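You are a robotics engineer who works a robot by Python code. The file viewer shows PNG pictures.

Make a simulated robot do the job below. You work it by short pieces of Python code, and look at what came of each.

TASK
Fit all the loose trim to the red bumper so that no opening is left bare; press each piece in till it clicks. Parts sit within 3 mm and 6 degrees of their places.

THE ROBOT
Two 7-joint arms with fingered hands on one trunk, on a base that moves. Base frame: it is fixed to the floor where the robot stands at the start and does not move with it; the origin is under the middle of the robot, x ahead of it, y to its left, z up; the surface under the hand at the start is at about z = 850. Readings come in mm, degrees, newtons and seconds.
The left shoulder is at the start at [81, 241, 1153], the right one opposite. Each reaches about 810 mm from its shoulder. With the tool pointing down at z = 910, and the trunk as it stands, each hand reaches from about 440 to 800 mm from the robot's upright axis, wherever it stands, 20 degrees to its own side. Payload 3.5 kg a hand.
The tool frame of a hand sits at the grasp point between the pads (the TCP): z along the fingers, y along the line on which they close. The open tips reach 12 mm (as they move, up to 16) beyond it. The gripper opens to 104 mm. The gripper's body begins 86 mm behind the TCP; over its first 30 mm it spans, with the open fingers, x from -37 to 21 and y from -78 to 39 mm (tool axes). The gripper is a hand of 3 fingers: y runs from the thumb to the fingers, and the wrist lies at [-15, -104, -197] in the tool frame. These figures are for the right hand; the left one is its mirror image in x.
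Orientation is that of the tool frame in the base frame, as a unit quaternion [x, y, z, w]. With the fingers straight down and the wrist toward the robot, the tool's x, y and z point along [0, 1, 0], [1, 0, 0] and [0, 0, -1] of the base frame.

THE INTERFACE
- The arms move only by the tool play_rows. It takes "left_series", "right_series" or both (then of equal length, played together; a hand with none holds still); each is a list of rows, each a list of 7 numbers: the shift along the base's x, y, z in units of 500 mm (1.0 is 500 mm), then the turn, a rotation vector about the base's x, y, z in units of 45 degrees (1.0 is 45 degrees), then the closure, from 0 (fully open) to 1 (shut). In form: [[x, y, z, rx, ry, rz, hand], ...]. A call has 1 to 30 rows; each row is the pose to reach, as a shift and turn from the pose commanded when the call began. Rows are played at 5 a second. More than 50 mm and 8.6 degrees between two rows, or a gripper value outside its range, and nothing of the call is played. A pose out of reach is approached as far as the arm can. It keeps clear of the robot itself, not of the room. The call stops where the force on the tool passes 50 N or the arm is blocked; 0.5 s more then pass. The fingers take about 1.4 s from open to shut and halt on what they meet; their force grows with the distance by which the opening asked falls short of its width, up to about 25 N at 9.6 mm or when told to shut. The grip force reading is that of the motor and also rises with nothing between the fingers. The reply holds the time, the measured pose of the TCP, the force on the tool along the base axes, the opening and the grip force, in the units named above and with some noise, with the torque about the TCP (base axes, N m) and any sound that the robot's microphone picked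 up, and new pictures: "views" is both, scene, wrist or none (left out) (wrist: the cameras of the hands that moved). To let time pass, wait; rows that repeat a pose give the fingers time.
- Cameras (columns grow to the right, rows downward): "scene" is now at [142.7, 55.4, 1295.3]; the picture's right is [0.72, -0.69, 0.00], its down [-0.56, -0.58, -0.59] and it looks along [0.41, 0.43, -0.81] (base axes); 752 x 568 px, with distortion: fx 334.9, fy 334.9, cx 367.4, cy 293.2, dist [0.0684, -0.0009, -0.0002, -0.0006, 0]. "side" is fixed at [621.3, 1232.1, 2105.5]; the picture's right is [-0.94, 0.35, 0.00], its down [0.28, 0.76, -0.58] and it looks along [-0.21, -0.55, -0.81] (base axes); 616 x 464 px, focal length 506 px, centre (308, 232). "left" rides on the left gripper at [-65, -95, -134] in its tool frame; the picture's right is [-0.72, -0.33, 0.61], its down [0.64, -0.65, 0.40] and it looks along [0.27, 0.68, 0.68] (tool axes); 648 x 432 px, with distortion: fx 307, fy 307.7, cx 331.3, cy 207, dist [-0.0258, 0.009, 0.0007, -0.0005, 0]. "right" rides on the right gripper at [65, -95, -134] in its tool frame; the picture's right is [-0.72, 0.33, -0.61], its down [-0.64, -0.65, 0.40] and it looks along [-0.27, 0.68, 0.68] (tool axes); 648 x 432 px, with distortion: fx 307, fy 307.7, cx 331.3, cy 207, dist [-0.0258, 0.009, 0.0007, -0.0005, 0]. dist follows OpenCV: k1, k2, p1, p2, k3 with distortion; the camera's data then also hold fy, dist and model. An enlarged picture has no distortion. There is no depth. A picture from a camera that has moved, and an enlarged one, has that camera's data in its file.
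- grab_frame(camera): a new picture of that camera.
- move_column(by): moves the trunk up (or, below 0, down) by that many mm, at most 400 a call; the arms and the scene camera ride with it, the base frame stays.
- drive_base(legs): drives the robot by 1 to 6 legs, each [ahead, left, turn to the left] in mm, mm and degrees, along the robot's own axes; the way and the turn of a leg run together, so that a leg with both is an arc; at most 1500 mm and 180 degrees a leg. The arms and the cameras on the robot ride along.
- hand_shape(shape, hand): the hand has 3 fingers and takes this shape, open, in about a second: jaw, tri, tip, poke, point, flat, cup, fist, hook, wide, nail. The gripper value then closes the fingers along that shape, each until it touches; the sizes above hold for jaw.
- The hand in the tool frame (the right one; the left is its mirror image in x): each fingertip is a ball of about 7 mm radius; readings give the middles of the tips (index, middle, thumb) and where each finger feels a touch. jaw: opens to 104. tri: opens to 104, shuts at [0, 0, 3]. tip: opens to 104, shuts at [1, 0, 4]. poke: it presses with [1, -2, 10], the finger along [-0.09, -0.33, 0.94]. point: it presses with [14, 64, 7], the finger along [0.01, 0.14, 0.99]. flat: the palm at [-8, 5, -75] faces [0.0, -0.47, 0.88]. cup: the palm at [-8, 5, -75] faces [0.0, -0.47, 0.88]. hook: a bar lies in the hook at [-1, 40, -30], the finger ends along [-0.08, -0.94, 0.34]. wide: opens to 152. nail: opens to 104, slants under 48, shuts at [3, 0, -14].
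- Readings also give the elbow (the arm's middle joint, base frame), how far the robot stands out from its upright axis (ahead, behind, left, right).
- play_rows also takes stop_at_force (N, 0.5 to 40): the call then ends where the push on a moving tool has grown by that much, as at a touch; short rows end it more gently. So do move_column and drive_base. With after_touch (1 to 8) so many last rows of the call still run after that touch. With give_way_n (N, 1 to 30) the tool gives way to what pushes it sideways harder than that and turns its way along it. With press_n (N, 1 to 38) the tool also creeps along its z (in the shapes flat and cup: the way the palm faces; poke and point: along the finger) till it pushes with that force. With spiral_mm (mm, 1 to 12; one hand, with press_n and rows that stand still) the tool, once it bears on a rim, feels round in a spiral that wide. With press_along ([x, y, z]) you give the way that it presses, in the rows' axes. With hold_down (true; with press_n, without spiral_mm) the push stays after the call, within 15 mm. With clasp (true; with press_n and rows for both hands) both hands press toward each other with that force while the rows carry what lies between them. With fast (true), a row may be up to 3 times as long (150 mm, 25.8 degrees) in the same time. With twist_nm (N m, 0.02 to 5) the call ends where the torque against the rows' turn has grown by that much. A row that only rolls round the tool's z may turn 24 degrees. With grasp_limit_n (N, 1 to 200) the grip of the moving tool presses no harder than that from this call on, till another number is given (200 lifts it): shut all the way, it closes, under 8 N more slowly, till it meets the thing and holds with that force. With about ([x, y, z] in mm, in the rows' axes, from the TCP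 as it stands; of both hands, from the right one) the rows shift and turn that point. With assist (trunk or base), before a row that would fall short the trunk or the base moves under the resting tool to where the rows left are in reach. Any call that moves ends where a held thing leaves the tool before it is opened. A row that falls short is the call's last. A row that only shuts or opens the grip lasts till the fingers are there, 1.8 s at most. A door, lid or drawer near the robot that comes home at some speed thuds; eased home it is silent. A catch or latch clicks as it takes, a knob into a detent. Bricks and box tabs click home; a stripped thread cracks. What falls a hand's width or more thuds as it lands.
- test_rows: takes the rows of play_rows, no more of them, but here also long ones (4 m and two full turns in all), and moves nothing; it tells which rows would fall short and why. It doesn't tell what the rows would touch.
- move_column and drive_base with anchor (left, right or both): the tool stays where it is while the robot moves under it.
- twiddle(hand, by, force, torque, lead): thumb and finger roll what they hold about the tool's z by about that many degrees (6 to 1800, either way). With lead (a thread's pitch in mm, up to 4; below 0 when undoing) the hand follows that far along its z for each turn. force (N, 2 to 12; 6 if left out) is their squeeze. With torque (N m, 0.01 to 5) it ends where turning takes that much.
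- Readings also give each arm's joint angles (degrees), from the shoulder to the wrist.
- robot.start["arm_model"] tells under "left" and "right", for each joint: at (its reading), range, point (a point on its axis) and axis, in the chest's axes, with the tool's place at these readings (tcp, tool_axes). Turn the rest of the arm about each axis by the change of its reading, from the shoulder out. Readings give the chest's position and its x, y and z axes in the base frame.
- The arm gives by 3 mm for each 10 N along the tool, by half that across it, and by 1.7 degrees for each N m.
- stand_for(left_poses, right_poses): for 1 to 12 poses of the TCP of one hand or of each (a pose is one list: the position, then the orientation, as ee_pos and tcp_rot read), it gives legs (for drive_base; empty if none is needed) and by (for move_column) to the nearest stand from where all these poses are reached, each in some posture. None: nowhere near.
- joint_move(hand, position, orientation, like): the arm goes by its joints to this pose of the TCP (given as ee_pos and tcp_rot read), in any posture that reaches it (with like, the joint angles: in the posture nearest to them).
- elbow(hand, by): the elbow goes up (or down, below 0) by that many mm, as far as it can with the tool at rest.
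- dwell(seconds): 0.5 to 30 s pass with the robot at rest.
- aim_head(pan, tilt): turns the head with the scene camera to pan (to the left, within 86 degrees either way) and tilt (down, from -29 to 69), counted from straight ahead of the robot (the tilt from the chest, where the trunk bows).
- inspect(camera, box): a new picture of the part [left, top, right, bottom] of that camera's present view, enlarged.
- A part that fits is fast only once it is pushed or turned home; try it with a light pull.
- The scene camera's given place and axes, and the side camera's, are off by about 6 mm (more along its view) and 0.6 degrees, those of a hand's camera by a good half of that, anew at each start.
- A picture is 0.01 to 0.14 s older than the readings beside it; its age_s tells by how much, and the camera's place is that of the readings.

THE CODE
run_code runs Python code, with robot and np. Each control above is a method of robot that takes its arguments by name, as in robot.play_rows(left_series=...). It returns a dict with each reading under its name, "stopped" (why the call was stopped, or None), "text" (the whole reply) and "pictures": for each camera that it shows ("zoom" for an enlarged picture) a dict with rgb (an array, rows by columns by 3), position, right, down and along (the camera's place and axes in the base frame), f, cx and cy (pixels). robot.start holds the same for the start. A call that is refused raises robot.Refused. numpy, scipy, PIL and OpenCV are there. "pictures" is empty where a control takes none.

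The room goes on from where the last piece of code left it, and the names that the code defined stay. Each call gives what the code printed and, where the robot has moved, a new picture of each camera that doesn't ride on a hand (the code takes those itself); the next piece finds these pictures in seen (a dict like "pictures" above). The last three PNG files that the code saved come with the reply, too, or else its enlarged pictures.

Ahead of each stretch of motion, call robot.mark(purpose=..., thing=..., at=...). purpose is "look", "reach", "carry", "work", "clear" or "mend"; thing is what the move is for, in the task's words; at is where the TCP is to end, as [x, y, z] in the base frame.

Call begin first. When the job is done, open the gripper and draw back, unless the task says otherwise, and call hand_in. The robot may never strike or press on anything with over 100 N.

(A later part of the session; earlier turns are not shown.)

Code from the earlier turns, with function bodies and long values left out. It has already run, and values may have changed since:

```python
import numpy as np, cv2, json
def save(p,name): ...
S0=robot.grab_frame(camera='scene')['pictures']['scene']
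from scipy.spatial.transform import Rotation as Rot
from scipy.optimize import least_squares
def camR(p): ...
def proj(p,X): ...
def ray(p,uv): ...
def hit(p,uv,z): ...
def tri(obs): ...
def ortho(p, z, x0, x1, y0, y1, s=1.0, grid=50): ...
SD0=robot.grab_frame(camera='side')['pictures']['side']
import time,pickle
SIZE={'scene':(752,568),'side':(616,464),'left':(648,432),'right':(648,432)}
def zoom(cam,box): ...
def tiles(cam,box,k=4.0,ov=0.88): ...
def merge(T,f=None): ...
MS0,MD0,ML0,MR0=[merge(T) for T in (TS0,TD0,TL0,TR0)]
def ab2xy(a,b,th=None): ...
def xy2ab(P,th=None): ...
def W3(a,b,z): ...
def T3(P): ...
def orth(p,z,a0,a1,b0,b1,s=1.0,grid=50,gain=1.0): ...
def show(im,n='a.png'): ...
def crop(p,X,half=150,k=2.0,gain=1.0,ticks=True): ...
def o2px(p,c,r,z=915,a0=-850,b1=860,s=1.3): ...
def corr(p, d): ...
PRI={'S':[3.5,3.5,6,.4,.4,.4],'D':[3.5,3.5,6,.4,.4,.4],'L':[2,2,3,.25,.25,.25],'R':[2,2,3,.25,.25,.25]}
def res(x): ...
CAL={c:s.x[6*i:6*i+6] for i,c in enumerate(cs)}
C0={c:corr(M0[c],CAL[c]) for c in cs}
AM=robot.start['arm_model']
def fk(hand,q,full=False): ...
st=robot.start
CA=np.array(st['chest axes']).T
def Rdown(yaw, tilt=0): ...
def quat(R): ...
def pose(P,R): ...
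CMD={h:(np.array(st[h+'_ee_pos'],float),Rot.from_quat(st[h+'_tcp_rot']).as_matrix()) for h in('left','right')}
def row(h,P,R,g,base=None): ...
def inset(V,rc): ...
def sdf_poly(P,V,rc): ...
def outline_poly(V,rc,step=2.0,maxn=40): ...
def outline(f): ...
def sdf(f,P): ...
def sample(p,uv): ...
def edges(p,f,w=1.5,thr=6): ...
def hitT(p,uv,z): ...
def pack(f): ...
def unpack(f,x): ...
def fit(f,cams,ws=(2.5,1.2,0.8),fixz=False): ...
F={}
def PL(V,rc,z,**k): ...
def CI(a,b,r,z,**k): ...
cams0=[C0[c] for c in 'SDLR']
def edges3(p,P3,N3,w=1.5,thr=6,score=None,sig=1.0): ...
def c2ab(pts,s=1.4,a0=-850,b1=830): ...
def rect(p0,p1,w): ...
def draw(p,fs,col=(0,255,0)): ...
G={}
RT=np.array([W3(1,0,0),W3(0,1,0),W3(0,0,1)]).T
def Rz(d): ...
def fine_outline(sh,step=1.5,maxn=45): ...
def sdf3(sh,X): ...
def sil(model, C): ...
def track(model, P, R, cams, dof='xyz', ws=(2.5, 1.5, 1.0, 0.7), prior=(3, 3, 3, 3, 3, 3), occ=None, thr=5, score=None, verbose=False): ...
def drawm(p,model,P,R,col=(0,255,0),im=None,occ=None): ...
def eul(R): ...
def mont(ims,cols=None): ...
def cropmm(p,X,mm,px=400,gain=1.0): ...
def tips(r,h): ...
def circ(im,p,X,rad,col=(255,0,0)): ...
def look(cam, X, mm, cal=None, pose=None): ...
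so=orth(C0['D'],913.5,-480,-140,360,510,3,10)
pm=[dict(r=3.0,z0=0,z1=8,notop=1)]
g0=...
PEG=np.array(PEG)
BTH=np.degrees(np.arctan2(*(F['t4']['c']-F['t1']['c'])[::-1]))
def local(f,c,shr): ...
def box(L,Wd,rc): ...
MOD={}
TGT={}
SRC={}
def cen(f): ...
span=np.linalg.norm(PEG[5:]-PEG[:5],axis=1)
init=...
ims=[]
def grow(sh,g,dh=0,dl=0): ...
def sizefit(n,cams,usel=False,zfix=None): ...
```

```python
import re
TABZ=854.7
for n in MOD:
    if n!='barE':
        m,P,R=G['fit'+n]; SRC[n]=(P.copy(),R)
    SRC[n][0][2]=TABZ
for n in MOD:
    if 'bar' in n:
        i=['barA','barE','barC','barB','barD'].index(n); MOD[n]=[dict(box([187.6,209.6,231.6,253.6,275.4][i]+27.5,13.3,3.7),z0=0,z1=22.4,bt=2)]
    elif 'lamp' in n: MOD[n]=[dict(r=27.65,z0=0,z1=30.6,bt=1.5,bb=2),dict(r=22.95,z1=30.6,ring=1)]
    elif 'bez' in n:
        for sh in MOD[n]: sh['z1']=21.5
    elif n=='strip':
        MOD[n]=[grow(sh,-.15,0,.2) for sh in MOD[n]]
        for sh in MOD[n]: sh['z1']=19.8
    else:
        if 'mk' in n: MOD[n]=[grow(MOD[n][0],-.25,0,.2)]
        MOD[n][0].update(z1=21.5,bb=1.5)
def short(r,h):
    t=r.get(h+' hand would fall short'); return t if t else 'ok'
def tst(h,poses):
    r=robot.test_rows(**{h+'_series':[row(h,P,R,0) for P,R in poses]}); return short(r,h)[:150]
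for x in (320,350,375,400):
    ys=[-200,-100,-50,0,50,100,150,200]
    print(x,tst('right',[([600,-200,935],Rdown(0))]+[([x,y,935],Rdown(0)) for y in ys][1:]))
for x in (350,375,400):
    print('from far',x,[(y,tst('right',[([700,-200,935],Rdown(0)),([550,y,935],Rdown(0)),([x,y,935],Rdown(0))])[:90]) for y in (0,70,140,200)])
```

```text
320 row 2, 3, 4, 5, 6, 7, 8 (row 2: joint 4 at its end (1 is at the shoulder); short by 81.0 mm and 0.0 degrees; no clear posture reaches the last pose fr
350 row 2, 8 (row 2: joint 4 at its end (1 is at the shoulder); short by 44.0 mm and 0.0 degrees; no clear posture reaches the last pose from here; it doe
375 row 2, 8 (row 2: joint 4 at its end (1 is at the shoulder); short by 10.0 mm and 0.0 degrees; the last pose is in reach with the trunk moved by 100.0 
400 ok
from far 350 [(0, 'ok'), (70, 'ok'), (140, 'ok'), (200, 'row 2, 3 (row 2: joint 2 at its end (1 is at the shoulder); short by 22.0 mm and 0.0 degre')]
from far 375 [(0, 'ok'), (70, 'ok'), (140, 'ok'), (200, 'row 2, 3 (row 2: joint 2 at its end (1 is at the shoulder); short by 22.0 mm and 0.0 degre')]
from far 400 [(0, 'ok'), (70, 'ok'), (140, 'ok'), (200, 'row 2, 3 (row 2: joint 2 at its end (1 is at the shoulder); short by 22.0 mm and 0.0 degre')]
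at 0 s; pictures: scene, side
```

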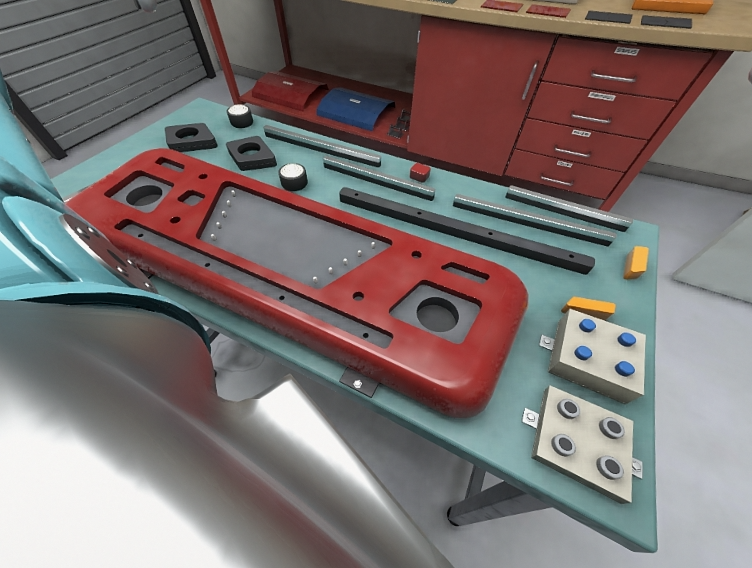

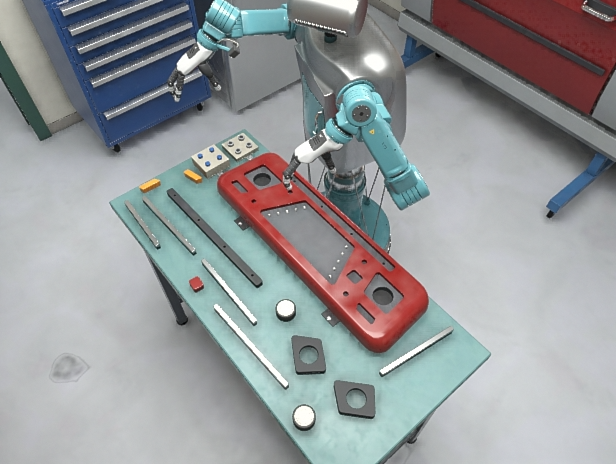

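```python
from scipy.spatial.transform import Slerp
def at_stand(sa,sb,a,b,z,yaw): return (np.array([b-sb,-(a-sa),z],float),Rdown(yaw))
def seq(sa,sb,pts):
    out=[]
    for i,p in enumerate(pts):
        if i and abs(p[3]-pts[i-1][3])>60:
            n=int(abs(p[3]-pts[i-1][3])//50)+1
            for k in range(1,n): out.append(at_stand(sa,sb,*(np.array(pts[i-1])+(np.array(p)-pts[i-1])*k/n)))
        out.append(at_stand(sa,sb,*p))
    return out
def T(name,h,sa,sb,pts):
    ps=seq(sa,sb,pts); print(name,h,len(ps),tst(h,ps))
for sa,sb in [(-200,45),(-220,45)]:
    print(sa,sb)
    T('barA','right',sa,sb,[(82,791,900,-2),(82,791,872,-2),(82,700,970,0),(-313,389,970,0),(-313,389,935,0)])
    T('barB','right',sa,sb,[(28,730,900,3),(28,730,872,3),(28,700,970,0),(-313,464,970,0),(-313,464,935,0)])
    T('mk2','right',sa,sb,[(150,600,950,-30),(204.6,695.6,930,-92),(204.6,695.6,872,-92)])
    T('barD','left',sa,sb,[(-452,765,900,3),(-452,765,872,3),(-400,650,970,0),(-313,489,970,0),(-313,489,935,0)])
    T('barC','left',sa,sb,[(-282,718,900,0),(-282,718,872,0),(-300,650,970,0),(-313,439,970,0),(-313,439,935,0)])
    T('barE','left',sa,sb,[(-700,500,980,20),(-742,438,950,82.5),(-742,438,872,82.5),(-742,438,970,82.5),(-313,414,970,0),(-313,414,935,0)])
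    T('lampA','left',sa,sb,[(-435,631,950,0),(-435,631,880,0),(-435,631,980,0),(-42,419,980,-55),(-42,419,925,-55)])
    T('bez2','left',sa,sb,[(-573,664,950,-31),(-573,664,872,-31),(-573,664,980,-31),(-42,419,980,-180),(-42,419,932,-180)])
    T('bez2r','left',sa,sb,[(-573,600,980,0),(-573,664,950,149),(-573,664,872,149)])
```

```text
-200 45
barA right 5 ok
barB right 5 ok
mk2 right 4 ok
barD left 5 row 1, 2, 3 (row 1: joint 1, 2 at its end (1 is at the shoulder); short by 39.0 mm and 0.0 degrees; another posture of the arm reaches the last pose; 
barC left 5 row 1, 2, 3, 4 (row 1: joint 1, 2 at its end (1 is at the shoulder); short by 105.0 mm and 0.0 degrees; another posture of the arm reaches the last po
barE left 8 row 6, 7, 8 (row 6: joint 4 at its end (1 is at the shoulder); short by 49.0 mm and 9.0 degrees; the last pose is in reach with the trunk moved by 50.
lampA left 5 row 4, 5 (row 4: joint 1, 2 at its end (1 is at the shoulder); short by 238.0 mm and 29.0 degrees; another posture of the arm reaches the last pose; w
bez2 left 7 row 5, 6, 7 (row 5: joint 1, 2 at its end (1 is at the shoulder); short by 79.0 mm and 21.0 degrees; no clear posture reaches the last pose from here;
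bez2r left 5 row 4, 5 (row 4: joint 1, 2 at its end (1 is at the shoulder); short by 27.0 mm and 51.0 degrees; the last pose is in reach with the trunk moved by -1
-220 45
barA right 5 ok
barB right 5 ok
mk2 right 4 ok
barD left 5 row 1, 2, 3, 5 (row 1: joint 1, 2 at its end (1 is at the shoulder); short by 48.0 mm and 0.0 degrees; another posture of the arm reaches the last pos
barC left 5 row 1, 2, 3, 4, 5 (row 1: joint 1, 2 at its end (1 is at the shoulder); short by 122.0 mm and 0.0 degrees; another posture of the arm reaches the last
barE left 8 row 6, 7, 8 (row 6: joint 4, 6 at its end (1 is at the shoulder); short by 58.0 mm and 11.0 degrees; the last pose is in reach with the trunk moved by
lampA left 5 row 4, 5 (row 4: joint 1, 2 at its end (1 is at the shoulder); short by 269.0 mm and 33.0 degrees; another posture of the arm reaches the last pose; w
bez2 left 7 row 5, 6, 7 (row 5: joint 1, 2 at its end (1 is at the shoulder); short by 97.0 mm and 25.0 degrees; no clear posture reaches the last pose from here;
bez2r left 5 row 3, 4, 5 (row 3: joint 1, 2 at its end (1 is at the shoulder); short by 4.0 mm and 7.0 degrees; the last pose is in reach with the trunk moved by -
at 0 s; pictures: scene, side
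```

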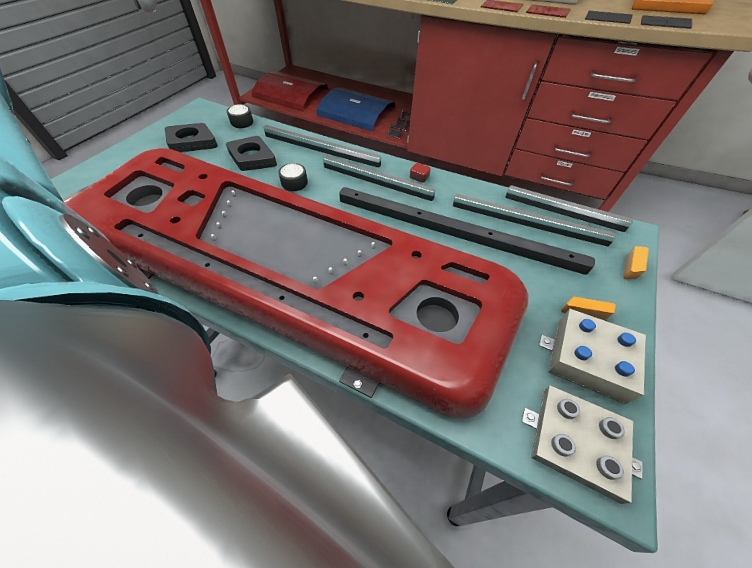

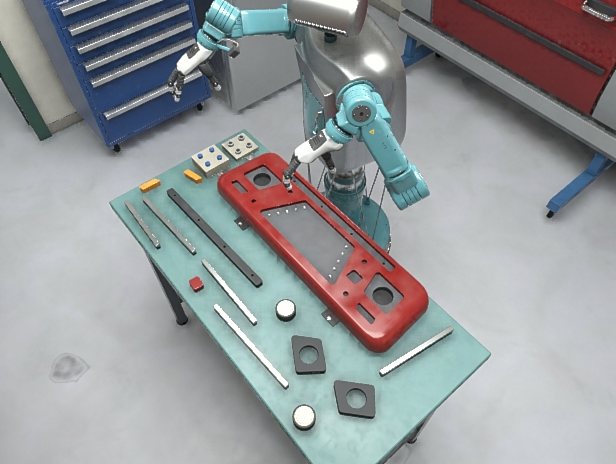

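```python
def swv(pts,h):
    S,E,Wr=pts[1],pts[3],pts[5]; n=(Wr-S)/np.linalg.norm(Wr-S); e=E-S; e=e-n*(e@n); d=np.array([0,0,-1.]); d=d-n*(d@n); d/=np.linalg.norm(d)
    return np.degrees(np.arctan2(np.cross(n,d)@e,d@e))*(1 if h=='left' else -1)   # 0: elbow down, 90: elbow out
CH=dict(p=np.array([61.2,0,1155.6]),R=CA.copy())
def ik(h,P,R,sw,q0,ch=None):
    ch=ch or CH; Pc=ch['R'].T@(np.asarray(P)-ch['p']); Rc=ch['R'].T@R
    def r(q):
        p,r_,pts,_=fk(h,q,True); return np.r_[p-Pc,Rot.from_matrix(r_@Rc.T).as_rotvec()*200,((swv(pts,h)-sw+180)%360-180)*1.0]
    s=least_squares(r,q0,max_nfev=60); pts=fk(h,s.x,True)[2]
    return s.x,np.linalg.norm(s.fun[:6]),ch['p']+ch['R']@pts[3]
def marg(h,q): rg=np.array(AM[h]['range']); return np.minimum(q-rg[:,0],rg[:,1]-q)
for h in ('left','right'): print(h,swv(fk(h,st[h+'_joint angles'],True)[2],h))
QN={}
for h,sg in(('left',1),('right',-1)):
    for q0 in ([30,30,0,100,0,-30,0],[30,30,0,100,90,-30,0],[30,30,0,100,-90,30,0],[30,30,0,100,-90,-30,0],[30,30,0,100,90,30,0]):
        q,e,el=ik(h,[580,sg*200,935],Rdown(0),50,q0); print(h,q.round(0),round(e,1),el.round(0),marg(h,q).min().round(0))
```

```text
left 25.742237550414686
right 77.77251845325284
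left [ 61.  33. -40. 106.  34. -94.  42.] 0.0 [ 299.  389. 1003.] 21.0
left [ 61.  33. -40. 106.  34. -94.  42.] 0.0 [ 299.  389. 1003.] 21.0
left [ 61.  33. -40. 106.  34. -94.  42.] 0.0 [ 299.  389. 1003.] 21.0
left [ 61.  33. -40. 106.  34. -94.  42.] 0.0 [ 299.  389. 1003.] 21.0
left [-119.  147.  140.  106.  214.   94. -138.] 0.0 [ 299.  389. 1003.] -53.0
right [ 61.  33. -40. 106.  34. -94.  42.] 0.0 [ 299. -389. 1002.] 21.0
right [ 61.  33. -40. 106.  34. -94.  42.] 0.0 [ 299. -389. 1002.] 21.0
right [ 61.  33. -40. 106.  34. -94.  42.] 0.0 [ 299. -389. 1002.] 21.0
right [ 61.  33. -40. 106.  34. -94.  42.] 0.0 [ 299. -389. 1002.] 21.0
right [-119.  147.  140.  106.  214.   94. -138.] 0.0 [ 299. -389. 1003.] -53.0
at 0 s; pictures: none, as the robot has not moved
```

```python
QNOM=np.array([61,33,-40,106,34,-94,42.])
def scan(name,h,sa,sb,a,b,z,yaw,ch=None):
    P,R=at_stand(sa,sb,a,b,z,yaw); out=[]; q=QNOM.copy(); sg=1 if h=='left' else -1
    P0=np.array([580,sg*200,935.])
    for t in np.linspace(0,1,6)[1:]: q,e,el=ik(h,P0+(P-P0)*t,Rdown(yaw*t),60,q,ch)
    best=None
    for rng in (range(60,131,10),range(50,-1,-10)):
        qq=q.copy()
        for sw in rng:
            qq,e,el=ik(h,P,R,sw,qq,ch); m=marg(h,qq).min()
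            if e<1 and m>0:
                out.append(sw)
                if best is None or abs(sw-65)<abs(best[0]-65): best=(sw,qq.round(0),el.round(0))
    print(f'{name:9s}',h[0],(min(out),max(out)) if out else ('NO',round(e),q.round(0)),best)
sa,sb=-200,45
for a_ in [('barA pick','right',82,791,872,-2),('barA put','right',-313,389,935,0),('barB put','right',-313,464,935,0),('mk2','right',204.6,695.6,872,-92),('barD pick','left',-452,765,872,3),('barD put','left',-313,489,935,0),
  ('barC pick','left',-282,718,872,0),('barC put','left',-313,439,935,0),('barC pick','right',-282,718,872,0),('barE pick','left',-742,438,872,82.5),('barE pick','left',-742,438,872,-97.5),('barE put','left',-313,414,935,0),('lampA put','left',-42,419,925,-55),('lampA put','left',-42,419,925,-90),
  ('bez2 pick','left',-573,664,872,-31),('bez2 put','left',-42,419,932,-180),('bez2 put','right',-42,419,932,-180),('bez2 put','right',-42,419,932,180),('bez2 put','right',-42,419,932,-101),('bez2 put','left',-42,419,932,-101),('bez2 pick','left',-573,664,872,48)]:
    scan(a_[0],a_[1],sa,sb,*a_[2:])
```

```text
barA pick r (0, 130) (60, array([ 82.,  20., -58.,  37.,  50., -55.,  16.]), array([ 363., -323., 1078.]))
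barA put  r (90, 130) (90, array([  91.,  -12.,  -89.,  112.,   49., -114.,  114.]), array([ 367., -150., 1107.]))
barB put  r (70, 130) (70, array([  77.,   -9.,  -76.,  102.,   30., -115.,   88.]), array([ 354., -165., 1045.]))
mk2       r (0, 130) (60, array([ 82.,  22., -58.,  38.,  24., -99., 100.]), array([ 361., -329., 1077.]))
barD pick l (0, 130) (60, array([ 77.,  25., -57.,  55.,  43., -63.,  29.]), array([ 348.,  345., 1056.]))
barD put  l (60, 130) (60, array([  62.,   30.,  -56.,  133.,   33., -113.,   70.]), array([307., 372., 999.]))
barC pick l (0, 130) (60, array([ 74.,  12., -61.,  67.,  31., -74.,  47.]), array([ 358.,  278., 1036.]))
barC put  l (80, 130) (80, array([  81.,   37.,  -77.,  143.,   44., -109.,   93.]), array([ 327.,  399., 1073.]))
barC pick r ('NO', 0, array([ 86., -25., -62.,  16.,  28., -59.,  47.])) None
barE pick l (0, 130) (60, array([   5.,   62.,    8.,  116.,   28., -109.,   92.]), array([  99.,  510., 1014.]))
barE pick l (50, 110) (60, array([  44.,   68.,  -20.,   59.,  100., -110., -112.]), array([ 173.,  516., 1065.]))
barE put  l ('NO', 0, array([  60.,   29.,  -59.,  148.,   32., -125.,   80.])) None
lampA put l (20, 130) (60, array([ 68.,  -5., -70., 107.,  38., -89.,  38.]), array([ 341.,  190., 1005.]))
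lampA put l (20, 130) (60, array([ 71.,  -2., -67.,  97.,  64., -78.,  -3.]), array([ 350.,  203., 1018.]))
bez2 pick l (0, 120) (60, array([ 63.,  51., -43.,  71.,  78., -63., -24.]), array([ 259.,  461., 1045.]))
bez2 put  l ('NO', 0, array([  86.,  -33.,  -62.,   31.,   88., -114., -111.])) None
bez2 put  r ('NO', 0, array([  70.,   28.,  -55.,  102.,  107., -125.,  262.])) None
bez2 put  r (80, 130) (80, array([  86.,   34.,  -76.,  102.,  116., -111., -105.]), array([ 341., -385., 1096.]))
bez2 put  r ('NO', 0, array([  68.,   16.,  -61.,  117.,   79., -155.,  197.])) None
bez2 put  l (20, 130) (60, array([ 73.,  -3., -66.,  92.,  72., -79., -16.]), array([ 354.,  196., 1028.]))
bez2 pick l (0, 130) (60, array([ 64.,  41., -49.,  84.,  26., -92.,  74.]), array([ 288.,  423., 1027.]))
at 0 s; pictures: none, as the robot has not moved
```

```python
def SC(sa,sb,L,dz=0):
    print('--- stand',sa,sb,dz); ch=dict(p=CH['p']+[0,0,dz],R=CH['R'])
    for a_ in L: scan(a_[0],a_[1],sa,sb,*a_[2:],ch=ch)
LB=[('barA pick','right',82,791,873,-2),('barA put','right',-313,389,935,0),('barA hov','right',-313,389,970,0),('barB put','right',-313,464,935,0),('mk2','right',204.6,695.6,872,-92),('barD pick','left',-452,765,873,3),('barD put','left',-313,489,935,0),
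  ('barC pick','right',-282,718,873,0),('barC put','right',-313,439,935,0),('barC put','left',-313,439,935,0),('barE put','left',-313,414,935,0),('lampB','left',-688,772,880,20),('cap','right',-207,775,872,-5)]
SC(-240,45,LB)
SC(-240,65,LB,70)
LC=[('mk2 put','right',-597,493,932,0),('cap pick','right',-207,775,872,-5),('cap put','right',-497,440,932,0),('lampB','left',-688,772,880,0),('lampB put','left',-584,415,925,-45),('lampA','right',-435,631,880,20),('lampA put','right',-42,419,925,0),
 ('bez1 pick','left',-734,645,872,42.6),('bez1 put','left',-584,415,932,0),('bez2 pick','right',-573,664,872,-31),('bez2 put','right',-42,419,932,180)]
SC(-520,35,LC)
LA=[('bez2 put','right',-42,419,932,180),('bez1 pick','left',-734,645,872,42.6),('bez1 put','left',-584,415,932,0),('strip pick','right',-89,647,870,3),('strip put','right',-312,343,930,0),('barE pick','left',-742,438,872,82.5),('barE put','left',-313,414,935,0),('mk1','right',150,566,872,15),('mk1 put','right',-31,497,932,0),
 ('pin','right',187,508,900,20),('sens','right',188,342,883,20),('sens','right',142,342,883,40),('pin put','right',-512,342,945,45),('pin put','right',-113,345,945,45),('pin put','right',-113,345,945,0),('sens put','right',-521,493,940,30)]
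SC(-340,-70,LA)
```

```text
--- stand -240 45 0
barA pick r (0, 130) (60, array([ 83.,  22., -58.,  32.,  55., -53.,   9.]), array([ 362., -333., 1085.]))
barA put  r (100, 130) (100, array([  99.,   -5.,  -94.,  120.,   57., -108.,  121.]), array([ 379., -185., 1146.]))
barA hov  r (100, 130) (100, array([ 102.,   -5.,  -88.,  121.,   61., -111.,  120.]), array([ 378., -185., 1166.]))
barB put  r (80, 130) (80, array([  84.,   -0.,  -81.,  110.,   40., -111.,   96.]), array([ 372., -210., 1074.]))
mk2       r (0, 130) (60, array([ 83.,  23., -58.,  32.,  24., -94.,  95.]), array([ 360., -338., 1084.]))
barD pick l (0, 130) (60, array([ 77.,  21., -58.,  55.,  40., -64.,  33.]), array([ 355.,  325., 1055.]))
barD put  l (70, 130) (70, array([  73.,   26.,  -68.,  129.,   37., -111.,   81.]), array([ 338.,  351., 1036.]))
barC pick r (20, 130) (60, array([ 80., -11., -63.,  42.,  27., -69.,  51.]), array([ 360., -160., 1066.]))
barC put  r (80, 130) (80, array([  83.,   -2.,  -82.,  114.,   40., -115.,  100.]), array([ 370., -203., 1071.]))
barC put  l (80, 130) (80, array([  82.,   27.,  -79.,  139.,   43., -112.,   96.]), array([ 349.,  354., 1070.]))
barE put  l (90, 130) (90, array([  91.,   27.,  -88.,  143.,   49., -109.,  108.]), array([ 360.,  350., 1111.]))
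lampB     l (0, 130) (60, array([ 85.,  29., -58.,  25.,  53., -53.,  16.]), array([ 351.,  366., 1098.]))
cap       r ('NO', 2, array([ 87., -16., -52.,  12.,  26., -54.,  38.])) None
--- stand -240 65 70
barA pick r (0, 130) (60, array([ 74.,  24., -56.,  37.,  51., -48.,  12.]), array([ 345., -343., 1114.]))
barA put  r (0, 130) (90, array([  84.,   -6., -100.,  120.,   41., -112.,  120.]), array([ 365., -181., 1136.]))
barA hov  r (100, 130) (100, array([  96.,   -7.,  -99.,  122.,   53., -108.,  126.]), array([ 375., -173., 1196.]))
barB put  r (10, 130) (60, array([  62.,   -1.,  -78.,  111.,   15., -114.,   84.]), array([ 321., -205., 1040.]))
mk2       r (0, 130) (60, array([ 74.,  25., -56.,  37.,  22., -90., 100.]), array([ 343., -347., 1113.]))
barD pick l (0, 130) (60, array([ 69.,  22., -58.,  57.,  35., -59.,  37.]), array([ 337.,  329., 1087.]))
barD put  l (0, 130) (60, array([  56.,   26.,  -67.,  130.,   19., -109.,   74.]), array([ 291.,  348., 1033.]))
barC pick r (10, 130) (60, array([ 73.,  -9., -67.,  44.,  22., -65.,  56.]), array([ 347., -165., 1098.]))
barC put  r (0, 130) (70, array([  69.,   -1.,  -86.,  114.,   24., -115.,   96.]), array([ 339., -205., 1068.]))
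barC put  l (0, 130) (70, array([  63.,   28.,  -80.,  139.,   23., -112.,   90.]), array([ 310.,  355., 1060.]))
barE put  l (0, 130) (80, array([  73.,   27.,  -92.,  143.,   28., -112.,  103.]), array([ 333.,  351., 1095.]))
lampB     l (0, 130) (60, array([ 75.,  32., -54.,  32.,  48., -48.,  21.]), array([ 332.,  379., 1124.]))
cap       r (0, 130) (60, array([ 79., -12., -63.,  19.,  29., -51.,  45.]), array([ 356., -151., 1133.]))
--- stand -520 35 0
mk2 put   r (60, 130) (60, array([  70.,   -4.,  -68.,  103.,   22., -114.,   76.]), array([ 346., -193., 1014.]))
cap pick  r (0, 130) (60, array([ 81.,  24., -57.,  39.,  50., -56.,  18.]), array([ 356., -342., 1075.]))
cap put   r (80, 130) (80, array([  82.,   17.,  -80.,  130.,   42., -113.,   97.]), array([ 365., -303., 1068.]))
lampB     l (0, 130) (60, array([ 81.,  12., -59.,  44.,  41., -61.,  29.]), array([ 370.,  280., 1072.]))
lampB put l (30, 130) (60, array([ 58.,  35., -54., 140.,  48., -91.,  37.]), array([287., 394., 991.]))
lampA     r (0, 130) (60, array([ 67.,  25., -58.,  93.,  39., -76.,  35.]), array([ 329., -344., 1012.]))
lampA put r (10, 70) (60, array([-31.,  61.,  52., 124.,  69., -71.,  11.]), array([  12., -515., 1044.]))
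bez1 pick l (0, 130) (60, array([  68.,   25.,  -57.,   88.,   21., -103.,   83.]), array([ 328.,  348., 1015.]))
bez1 put  l (80, 130) (80, array([  81.,   25.,  -80.,  140.,   43., -115.,   99.]), array([ 354.,  340., 1065.]))
bez2 pick r (50, 130) (60, array([ 80., -20., -65.,  38.,  17., -89.,  83.]), array([ 343., -113., 1070.]))
bez2 put  r (100, 110) (100, array([ 119.,   67., -121.,   86.,  109., -113., -163.]), array([ 218., -509., 1185.]))
--- stand -340 -70 0
bez2 put  r (100, 130) (100, array([ 104.,   36., -103.,   67.,  117., -114., -147.]), array([ 340., -397., 1166.]))
bez1 pick l (0, 130) (60, array([ 80.,  27., -57.,  43.,  30., -70.,  57.]), array([ 349.,  357., 1072.]))
bez1 put  l (20, 120) (60, array([ 51.,  52., -37., 129.,  42., -94.,  52.]), array([ 230.,  467., 1017.]))
strip pick r (0, 130) (60, array([ 76.,  26., -56.,  55.,  47., -61.,  21.]), array([ 345., -351., 1055.]))
strip put r (80, 130) (80, array([  82.,   19.,  -80.,  129.,   41., -111.,   96.]), array([ 363., -311., 1068.]))
barE pick l (0, 120) (80, array([  74.,   55.,  -72.,  102.,   44., -111.,  121.]), array([ 260.,  473., 1077.]))
barE put  l (10, 130) (60, array([  70.,    5.,  -65.,  107.,   25., -111.,   72.]), array([ 350.,  240., 1014.]))
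mk1       r (0, 130) (60, array([ 70.,  52., -46.,  51.,  80., -59., -28.]), array([ 267., -464., 1068.]))
mk1 put   r (0, 120) (60, array([ 58.,  53., -39., 107.,  48., -81.,  37.]), array([ 242., -471., 1039.]))
pin       r (0, 120) (60, array([ 62.,  62., -37.,  61.,  86., -65., -34.]), array([ 217., -500., 1074.]))
sens      r (0, 80) (60, array([-17.,  64.,  37.,  99.,  85., -68., -28.]), array([  48., -520., 1039.]))
sens      r (10, 80) (60, array([ -9.,  65.,  29.,  99.,  93., -74., -44.]), array([  68., -521., 1038.]))
pin put   r (30, 130) (60, array([ 72.,  -9., -68.,  98.,  36., -92.,  43.]), array([ 346., -167., 1025.]))
pin put   r (20, 100) (60, array([ 38.,  61., -20., 134.,  73., -79.,   8.]), array([ 178., -500., 1029.]))
pin put   r ('NO', 0, array([  47.,   53.,  -34.,  145.,   44., -104.,   61.])) None
sens put  r (40, 130) (60, array([ 81., -18., -63.,  58.,  35., -76.,  36.]), array([ 350., -124., 1076.]))
at 0 s; pictures: none, as the robot has not moved
```

```python
print('leg foot',T3(hit(corr(S0,CAL['S']),np.array([452,519.]),0)),'table corner',T3(hit(corr(S0,CAL['S']),np.array([656,552.]),TABZ)),T3(hit(corr(S0,CAL['S']),np.array([380,411.]),TABZ)))
print('far feet',T3(hit(corr(SD0,CAL['D']),np.array([182,322.]),0)),T3(hit(corr(SD0,CAL['D']),np.array([412,443.]),0)))
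ST=dict(st); GRIP={'left':0.,'right':0.}
def meas(h): return np.array(ST[h+'_ee_pos'],float),Rot.from_quat(ST[h+'_tcp_rot']).as_matrix()
def upd(r):
    for k,v in r.items():
        if k not in('pictures',): ST[k]=v
    CH['p']=np.array(ST['chest position']);CH['R']=np.array(ST['chest axes']).T
    return r
def sync(*hs):
    for h in hs or('left','right'): CMD[h]=meas(h)
def RD(yaw): return Rdown(19+yaw)     # yaw counted from the table's b axis
def yawof(R): return (np.degrees(np.arctan2(R[1,1],R[0,1]))-19+180)%360-180
def tiltof(R): return RT.T@Rot.from_matrix(R@RD(yawof(R)).T).as_rotvec()*57.3
def rep(r,hs):
    if r.get('stopped'): print('STOPPED:',r['stopped'])
    known=('clock','trunk travel left (down, up)','robot x, y, heading','stands out','chest position','chest axes','head pan, tilt','stopped','text','pictures')
    for h in hs:
        P,R=meas(h)
        print(f"t={ST['clock']} {h[0]}: abz",T3(P),'yaw %.2f'%yawof(R),'tilt',tiltof(R)[:2],'off',RT.T@(P-CMD[h][0]),'F',RT.T@np.array(ST[h+'_contact_force']),'w',ST[h+'_grip_width'],'gf',ST[h+'_gripper_force'],'q',np.round(ST[h+'_joint angles']).astype(int),'elb',T3(ST[h+'_elbow']).round())
    std=('ee_pos','tcp_rot','contact_force','moment','grip_width','gripper_force','shape','fingertips','joint angles','elbow')
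    for k,v in r.items():
        if k not in known and k.split('_',1)[-1] not in std: print('   ',k,':',v)
def wd(w): return float(np.clip(1-w/104.,0,1))
def plan(h,wps,vmax=42.,wmax=7.8,rad=60.,acc=0.3,v0=0.2,v1=0.12,start=None):
    # wps: (P,R,grip) ; corners rounded; eased at both ends
    P0,R0=start or CMD[h]; pts=[(np.array(P0,float),R0,GRIP[h])]
    for w in wps:
        pts.append((np.array(w[0],float),pts[-1][1] if w[1] is None else w[1],pts[-1][2] if len(w)<3 or w[2] is None else w[2]))
    sl=Slerp(np.arange(len(pts)),Rot.from_matrix([p[1] for p in pts])); Pn=np.array([p[0] for p in pts]); Ls=np.linalg.norm(np.diff(Pn,axis=0),axis=1)
    U=[0.];D=[Pn[0]]; rads=np.broadcast_to(rad,len(pts)-2) if len(pts)>2 else []
    def lin(u):
        i=min(int(u),len(Ls)-1); return Pn[i]+(Pn[i+1]-Pn[i])*(u-i)
    u=0.
    for i in range(1,len(pts)-1):
        fa=min(rads[i-1]/max(Ls[i-1],1e-6),0.5 if i>1 else 0.8); fb=min(rads[i-1]/max(Ls[i],1e-6),0.5 if i<len(pts)-2 else 0.8)
        for t in np.linspace(u,i-fa,30)[1:]: U.append(t);D.append(lin(t))
        A,B=lin(i-fa),lin(i+fb)
        for t in np.linspace(0,1,30)[1:]: U.append((1-t)**2*(i-fa)+2*t*(1-t)*i+t*t*(i+fb));D.append((1-t)**2*A+2*t*(1-t)*Pn[i]+t*t*B)
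        u=i+fb
    for t in np.linspace(u,len(pts)-1,40)[1:]: U.append(t);D.append(lin(t))
    U=np.clip(U,0,len(pts)-1);D=np.array(D); RR=sl(U); Gp=np.interp(U,np.arange(len(pts)),[p[2] for p in pts])
    ds=np.maximum.reduce([np.linalg.norm(np.diff(D,axis=0),axis=1)/vmax,np.degrees((RR[1:]*RR[:-1].inv()).magnitude())/wmax,np.abs(np.diff(Gp))/0.2])+1e-9
    S_=np.r_[0,np.cumsum(ds)]; ss=np.linspace(0,S_[-1],400)
    v=np.minimum(1,np.minimum(np.sqrt(v0**2+2*acc*ss),np.sqrt(v1**2+2*acc*0.7*(S_[-1]-ss))))
    tt=np.r_[0,np.cumsum(np.diff(ss)/(.5*(v[1:]+v[:-1])))]; n=max(1,int(np.ceil(tt[-1])))
    sk=np.interp(np.arange(1,n+1)*tt[-1]/n,tt,ss); uk=np.interp(sk,S_,U)
    return [(np.array([np.interp(s_,S_,D[:,j]) for j in range(3)]),sl(u_).as_matrix(),float(np.interp(s_,S_,Gp))) for s_,u_ in zip(sk,uk)]
def rows_of(h,ps):
    rows=[row(h,*p) for p in ps]; prev=np.zeros(3)
    for r_ in rows:   # keep the rotation vector continuous past 180 degrees
        v=np.array(r_[3:6]); n=np.linalg.norm(v)
        if n>2.5:
            v2=v-v/n*8
            if np.linalg.norm(v2-prev)<np.linalg.norm(v-prev): v=v2
        r_[3:6]=[float(x) for x in v]; prev=v
    return rows
def play(paths,quiet=False,**kw):
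    hs=list(paths); n=max(len(p) for p in paths.values()); paths={h:list(p)+[p[-1]]*(n-len(p)) for h,p in paths.items()}
    for i in range(0,n,30):
        r=upd(robot.play_rows(**{h+'_series':rows_of(h,paths[h][i:i+30]) for h in hs},**kw))
        for h in hs:
            last=paths[h][i:i+30][-1]; GRIP[h]=last[2]
            if r.get('stopped') or 'press_n' in kw or np.linalg.norm(meas(h)[0]-last[0])>12: sync(h)
            else: CMD[h]=(last[0],last[1])
        if r.get('stopped'): break
    if not quiet: rep(r,hs)
    return r
def test(paths):
    r=robot.test_rows(**{h+'_series':rows_of(h,p[:30]) for h,p in paths.items()})
    for h in paths: print('test',h,len(paths[h]),short(r,h)[:330])
    return all(short(r,h)=='ok' for h in paths)
def mark(purpose,thing,P): robot.mark(purpose=purpose,thing=thing,at=[round(float(v),1) for v in P])
def drive_to(sa,sb,hd=19.0,**kw):
    x,y,th=ST['robot x, y, heading']; d=ab2xy(sa,sb)-[x,y]; dth=hd-th
    m=Rz(-(th+dth/2))[:2,:2]@d/np.sinc(np.radians(dth)/2/np.pi)
    r=upd(robot.drive_base(legs=[[float(m[0]),float(m[1]),float(dth)]],**kw)); sync()
    x,y,th=ST['robot x, y, heading']; print('stand',xy2ab(np.array([x,y])),th,r.get('stopped')); return r
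ps=plan('right',[(W3(82,791,960),RD(-2),wd(40)),(W3(82,791,900),None,None)]); print(len(ps),[T3(p[0]).round() for p in ps])
```

```text
leg foot [189.79 342.36   0.  ] table corner [241.12 293.   854.7 ] [-60.27 284.01 854.7 ]
far feet [191.27 783.26   0.  ] [-840.08  351.7     0.  ]
14 [array([ 102.,  516., 1198.]), array([ 101.,  535., 1182.]), array([  99.,  562., 1158.]), array([  97.,  592., 1132.]), array([  94.,  621., 1107.]), array([  92.,  651., 1081.]), array([  90.,  681., 1055.]), array([  88.,  711., 1029.]), array([  86.,  741., 1003.]), array([ 84., 768., 976.]), array([ 83., 784., 948.]), array([ 82., 790., 925.]), array([ 82., 791., 909.]), array([ 82., 791., 900.])]
at 0 s; pictures: none, as the robot has not moved
```

```python
q=look('side',np.array([100,0,850.]),750); im=q['rgb'].copy()
for z,col in((855,(255,0,0)),(925,(0,255,0)),(1130,(255,0,255))):
    for x in (150,200,240):
        uv=proj(q,np.array([[x,y,z] for y in(-150,0,150)],float)); cv2.polylines(im,[uv.astype(np.int32)],False,col,1); cv2.putText(im,str(x),tuple(uv[2].astype(int)),0,.35,col)
a=np.linspace(0,6.28,60); cv2.polylines(im,[proj(q,np.c_[240*np.cos(a),240*np.sin(a),np.full(60,100)]).astype(np.int32)],True,(255,255,0),1)
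show(cv2.resize(im,None,fx=1.6,fy=1.6,interpolation=cv2.INTER_CUBIC))
```

```text
at 0 s; pictures: a.png
```

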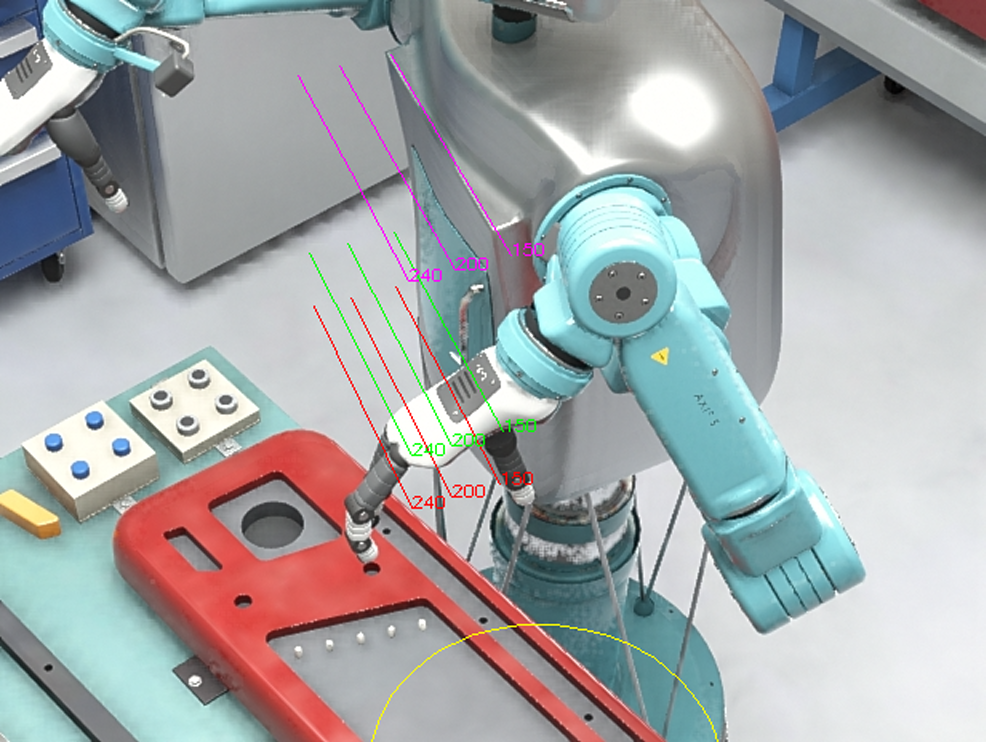

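```python
mark('reach','grille bars',W3(-452,765,980))
r=drive_to(-240,45)
r=upd(robot.aim_head(pan=0,tilt=50)); print(r['text'])
```

```text
stand [-237.98   41.12] 19.6 None
clock: 3.6
left_ee_pos: [118.5, 786.9, 1200.9]
left_tcp_rot: [0.578, 0.816, 0.0, 0.0]
left_contact_force: [-0.2, 0.1, -0.6]
left_moment: [0.0, 0.0, 0.0]
left_grip_width: 103.8
left_gripper_force: 0.0
left_shape: jaw
left_fingertips: [[-5.7, 57.3, 2.9], [10.8, 59.3, 4.2], [0.9, -58.6, 2.0]]
left_joint angles: [19.7, 85.5, 52.6, 112.6, 96.3, -114.9, 21.1]
left_elbow: [-124.1, 784.0, 1155.2]
right_ee_pos: [424.5, 474.6, 1205.8]
right_tcp_rot: [0.58, 0.815, 0.0, 0.0]
right_contact_force: [0.0, 0.9, -0.2]
right_moment: [0.0, 0.01, -0.05]
right_grip_width: 103.5
right_gripper_force: 0.1
right_shape: jaw
right_fingertips: [[6.1, 58.2, 3.6], [-11.3, 58.5, 4.0], [0.0, -59.4, 2.0]]
right_joint angles: [114.1, -9.1, -54.7, 70.7, 52.4, -115.2, 63.8]
right_elbow: [362.3, 202.3, 1240.3]
trunk travel left (down, up): [-250.0, 504.0]
robot x, y, heading: [-38.7, 238.9, 19.6]
stands out: [589.0, 240.0, 603.0, 301.0]
chest position: [22.3, 262.9, 1154.8]
chest axes: [[0.9301, 0.3252, -0.1709], [-0.33, 0.944, 0.0], [0.1613, 0.0564, 0.9853]]
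head pan, tilt: [0.0, 50.0]
at 4 s; pictures: scene, side
```

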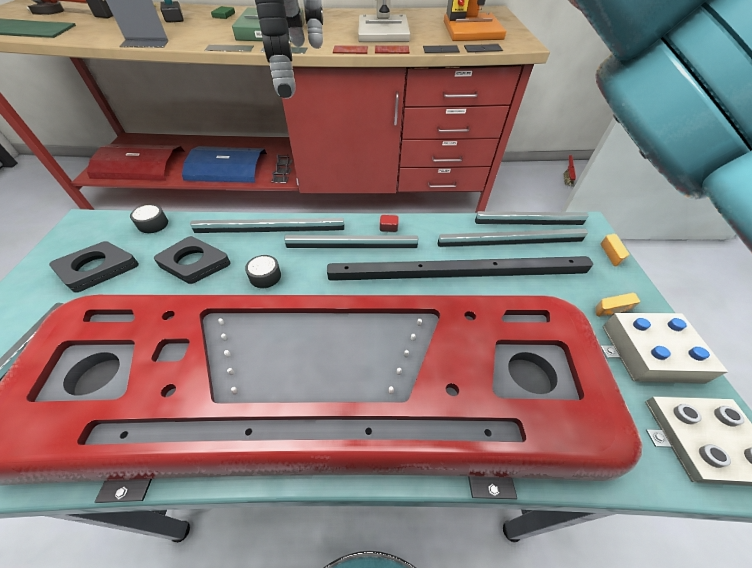

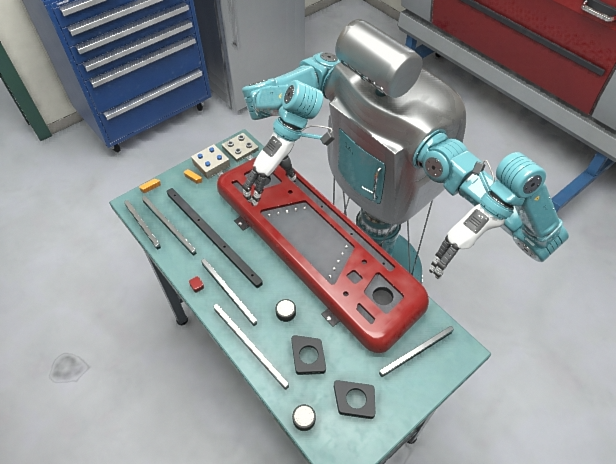

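```python
MS1=merge(tiles('scene',[0,195,752,500],4.5))
pl=robot.grab_frame(camera='left')['pictures']['left']; pr=robot.grab_frame(camera='right')['pictures']['right']
ML1=merge(tiles('left',[0,0,648,432],3)); MR1=merge(tiles('right',[0,0,648,432],3))
pickle.dump((MS1,ML1,MR1),open('m1.pkl','wb'))
BF=['markL','markR','bezL','bezR','capP','stripP','grille','h1','h2','h3','h4','t1','t2','t3','t4','k1','k2']
def thumb(m,key,w=900):
    q=corr(m,CAL[key]); k=w/q['rgb'].shape[1]; q2=dict(q,rgb=cv2.resize(q['rgb'],None,fx=k,fy=k,interpolation=cv2.INTER_AREA),f=q['f']*k,cx=(q['cx']+.5)*k-.5,cy=(q['cy']+.5)*k-.5)
    return draw(q2,F.values())
show(thumb(MS1,'S',1600),'a.png'); show(mont([thumb(ML1,'L',800),thumb(MR1,'R',800)]),'b.png')
```

```text
at 4 s; pictures: a.png, b.png
```

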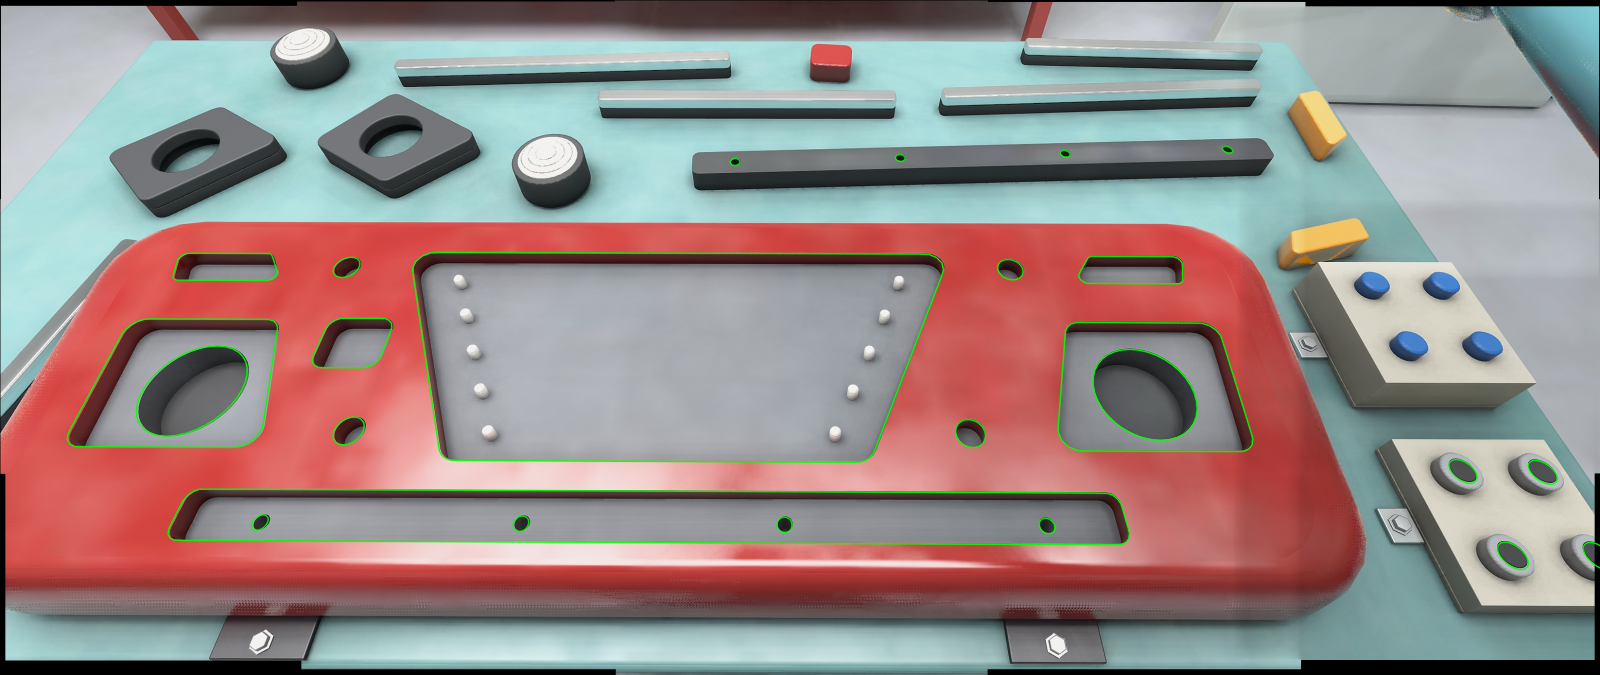

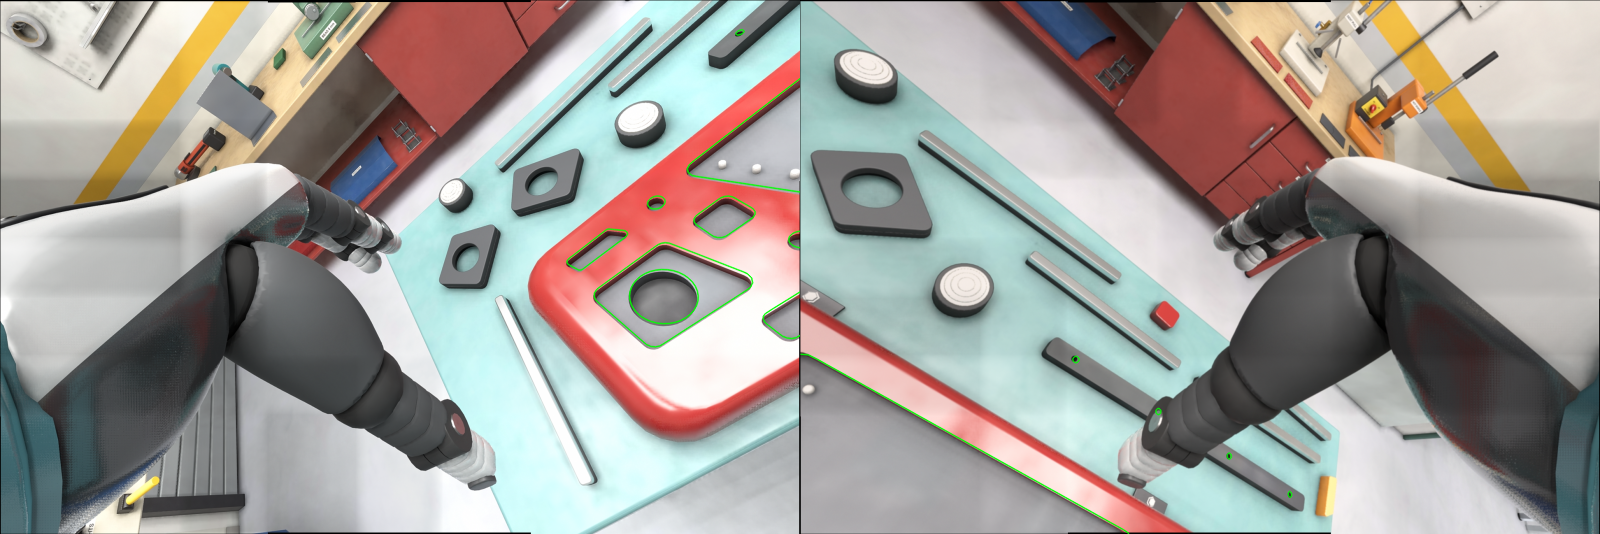

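```python
for n in('z1','z2','lampA','lampB','rackP','rackS'): F[n]=G[n]
F['rackP']['rc']=F['rackS']['rc']=0.05
VIEWS=[('S',MS0),('D',MD0),('L',ML0),('R',MR0),('S',MS1),('L',ML1),('R',MR1)]
def BA(VIEWS,F,CAL,ws=(1.5,1,.7,.7),vs=(.3,.3,.3,.04,.04,.04)):
    keys=list('SDLR'); fn=list(F); off={}; k=24+6*len(VIEWS)
    for n in fn: off[n]=k; k+=len(pack(F[n]))
    x=np.r_[np.concatenate([CAL[c] for c in keys]),np.zeros(6*len(VIEWS)),np.concatenate([pack(F[n]) for n in fn])]; x0=x.copy()
    for w in ws:
        blocks=[]
        for vi,(c,m) in enumerate(VIEWS):
            ci=6*keys.index(c); p=corr(m,x[ci:ci+6]+x[24+6*vi:30+6*vi])
            for n in fn:
                f=unpack(F[n],x[off[n]:off[n]+len(pack(F[n]))]); uv,sc=edges(p,f,w)
                if len(uv)>10:
                    e=np.abs(sdf(f,hitT(p,uv,f['z'])))
                    if np.median(e)<0.45*w: blocks.append((vi,ci,n,uv,sc))
        for it in range(4):
            Hh=np.zeros((k,k));g=np.zeros(k);allr=[]
            for vi,ci,n,uv,sc in blocks:
                m=VIEWS[vi][1]; nf=len(pack(F[n])); y=np.r_[x[ci:ci+6]+x[24+6*vi:30+6*vi],x[off[n]:off[n]+nf]]
                def rr(y): f=unpack(F[n],y[6:]); return sdf(f,hitT(corr(m,y[:6]),uv,f['z']))*sc
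                r0=rr(y); J=np.array([(rr(y+1e-3*e)-r0)/1e-3 for e in np.eye(len(y))]).T
                J=np.c_[J[:,:6],J]; ii=np.r_[ci:ci+6,24+6*vi:30+6*vi,off[n]:off[n]+nf]; wt=1/(1+(r0/.5)**2)/1.0**2
                Hh[np.ix_(ii,ii)]+=J.T@(J*wt[:,None]); g[ii]+=J.T@(wt*r0); allr.append(r0)
            sg=np.r_[np.concatenate([PRI[c] for c in keys]),np.tile(vs,len(VIEWS)),np.full(k-24-6*len(VIEWS),10.)]; mu=np.r_[np.zeros(24+6*len(VIEWS)),x0[24+6*len(VIEWS):]]
            Hh+=np.diag(1/sg**2); g+=(x-mu)/sg**2
            for grp in (BF[:11],BF[11:],['s1','s2','s3','s4']):
                iz=[off[n]+len(pack(F[n]))-1 for n in grp if n in F]
                for a,b in zip(iz[:-1],iz[1:]):
                    Hh[a,a]+=2500;Hh[b,b]+=2500;Hh[a,b]-=2500;Hh[b,a]-=2500; g[a]+=2500*(x[a]-x[b]);g[b]-=2500*(x[a]-x[b])
            x-=np.linalg.solve(Hh,g)
    sd=np.sqrt(np.diag(np.linalg.inv(Hh))); print('median px',np.median(np.abs(np.concatenate(allr))))
    for i,c in enumerate(keys): print(c,x[6*i:6*i+6],'sd',sd[6*i:6*i+6])
    for vi in range(len(VIEWS)): print('view',vi,VIEWS[vi][0],x[24+6*vi:30+6*vi])
    print('sd of k2',sd[off['k2']:off['k2']+4])
    return {n:unpack(F[n],x[off[n]:off[n]+len(pack(F[n]))]) for n in fn},{c:x[6*i:6*i+6].copy() for i,c in enumerate(keys)},[corr(m,x[6*keys.index(c):6*keys.index(c)+6]+x[24+6*vi:30+6*vi]) for vi,(c,m) in enumerate(VIEWS)]
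t=time.time(); F2,CAL2,CV=BA(VIEWS,F,CAL); print(time.time()-t)
for n in ('h1','h2','h3','h4','t1','t2','t3','t4','k1','k2','n1','n4','s1','s4','z1','lampB','rackP','rackS'): print(n,pack(F2[n]),pack(F2[n])[[0,1,-1]]-pack(F[n])[[0,1,-1]])
```

```text
median px 0.08778087246822223
S [-4.67 -5.07 -0.45 -0.13 -0.29 -0.21] sd [0.6  0.83 1.01 0.03 0.04 0.05]
D [  2.29  -1.79 -10.49   0.17  -0.07  -0.17] sd [1.22 1.   1.64 0.04 0.05 0.06]
L [ 0.78 -1.76  0.95 -0.31  0.24  0.27] sd [0.9  0.7  0.97 0.05 0.04 0.05]
R [ 2.66  1.65  3.6  -0.27 -0.25  0.09] sd [0.85 0.77 0.98 0.05 0.05 0.05]
view 0 S [-0.06 -0.09  0.02  0.   -0.   -0.  ]
view 1 D [ 0.02 -0.01 -0.03  0.   -0.   -0.  ]
view 2 L [ 0.03  0.14 -0.17 -0.03  0.02  0.01]
view 3 R [-0.18 -0.    0.35 -0.01 -0.03  0.  ]
view 4 S [ 0.02  0.06 -0.02 -0.   -0.   -0.  ]
view 5 L [-0.01 -0.18  0.18  0.02 -0.01 -0.01]
view 6 R [ 0.24  0.04 -0.31  0.    0.02  0.  ]
sd of k2 [0.6  0.62 0.04 1.19]
6.555190563201904
h1 [-522.24  492.72    7.82  924.25] [-1.46 -0.72 -1.43]
h2 [-479.56  385.      7.85  924.25] [-1.47 -1.12 -1.16]
h3 [-106.35  495.38    7.83  924.25] [ 0.01 -1.01 -1.18]
h4 [-147.69  387.09    7.87  924.25] [-0.47 -1.34 -1.06]
t1 [-513.23  340.77    3.83  912.37] [-1.63 -1.24 -1.1 ]
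t2 [-380.31  341.62    3.84  912.37] [-1.3  -1.33 -1.08]
t3 [-246.39  342.45    3.84  912.37] [-0.86 -1.45 -1.02]
t4 [-113.38  343.28    3.84  912.37] [-0.48 -1.5  -1.22]
k1 [-585.7   414.31   28.31  912.37] [-1.7  -1.01 -1.3 ]
k2 [-41.85 417.73  28.33 912.37] [-0.02 -1.3  -1.26]
n1 [143.34 386.9    6.98 879.94] [ 0.96 -1.45 -1.73]
n4 [189.64 341.18   6.98 879.93] [ 1.31 -1.66 -1.86]
s1 [-288.49  637.58    3.8   872.4 ] [-0.44 -0.49 -1.94]
s4 [111.09 655.41   3.8  872.4 ] [ 0.78 -0.72 -2.  ]
z1 [-735.8   645.34   24.82  873.87] [-2.09 -0.15 -2.21]
lampB [-689.73  772.73   23.06  883.32] [-1.77  0.29 -2.41]
rackP [120.04 437.8  211.95 438.42 211.37 530.27 119.42 529.75   0.57 888.26] [ 1.27 -1.04 -1.83]
rackS [120.84 317.87 212.63 318.45 212.08 410.23 120.26 409.68   0.51 870.18] [ 0.9  -1.68 -2.1 ]
at 4 s; pictures: none, as the robot has not moved
```

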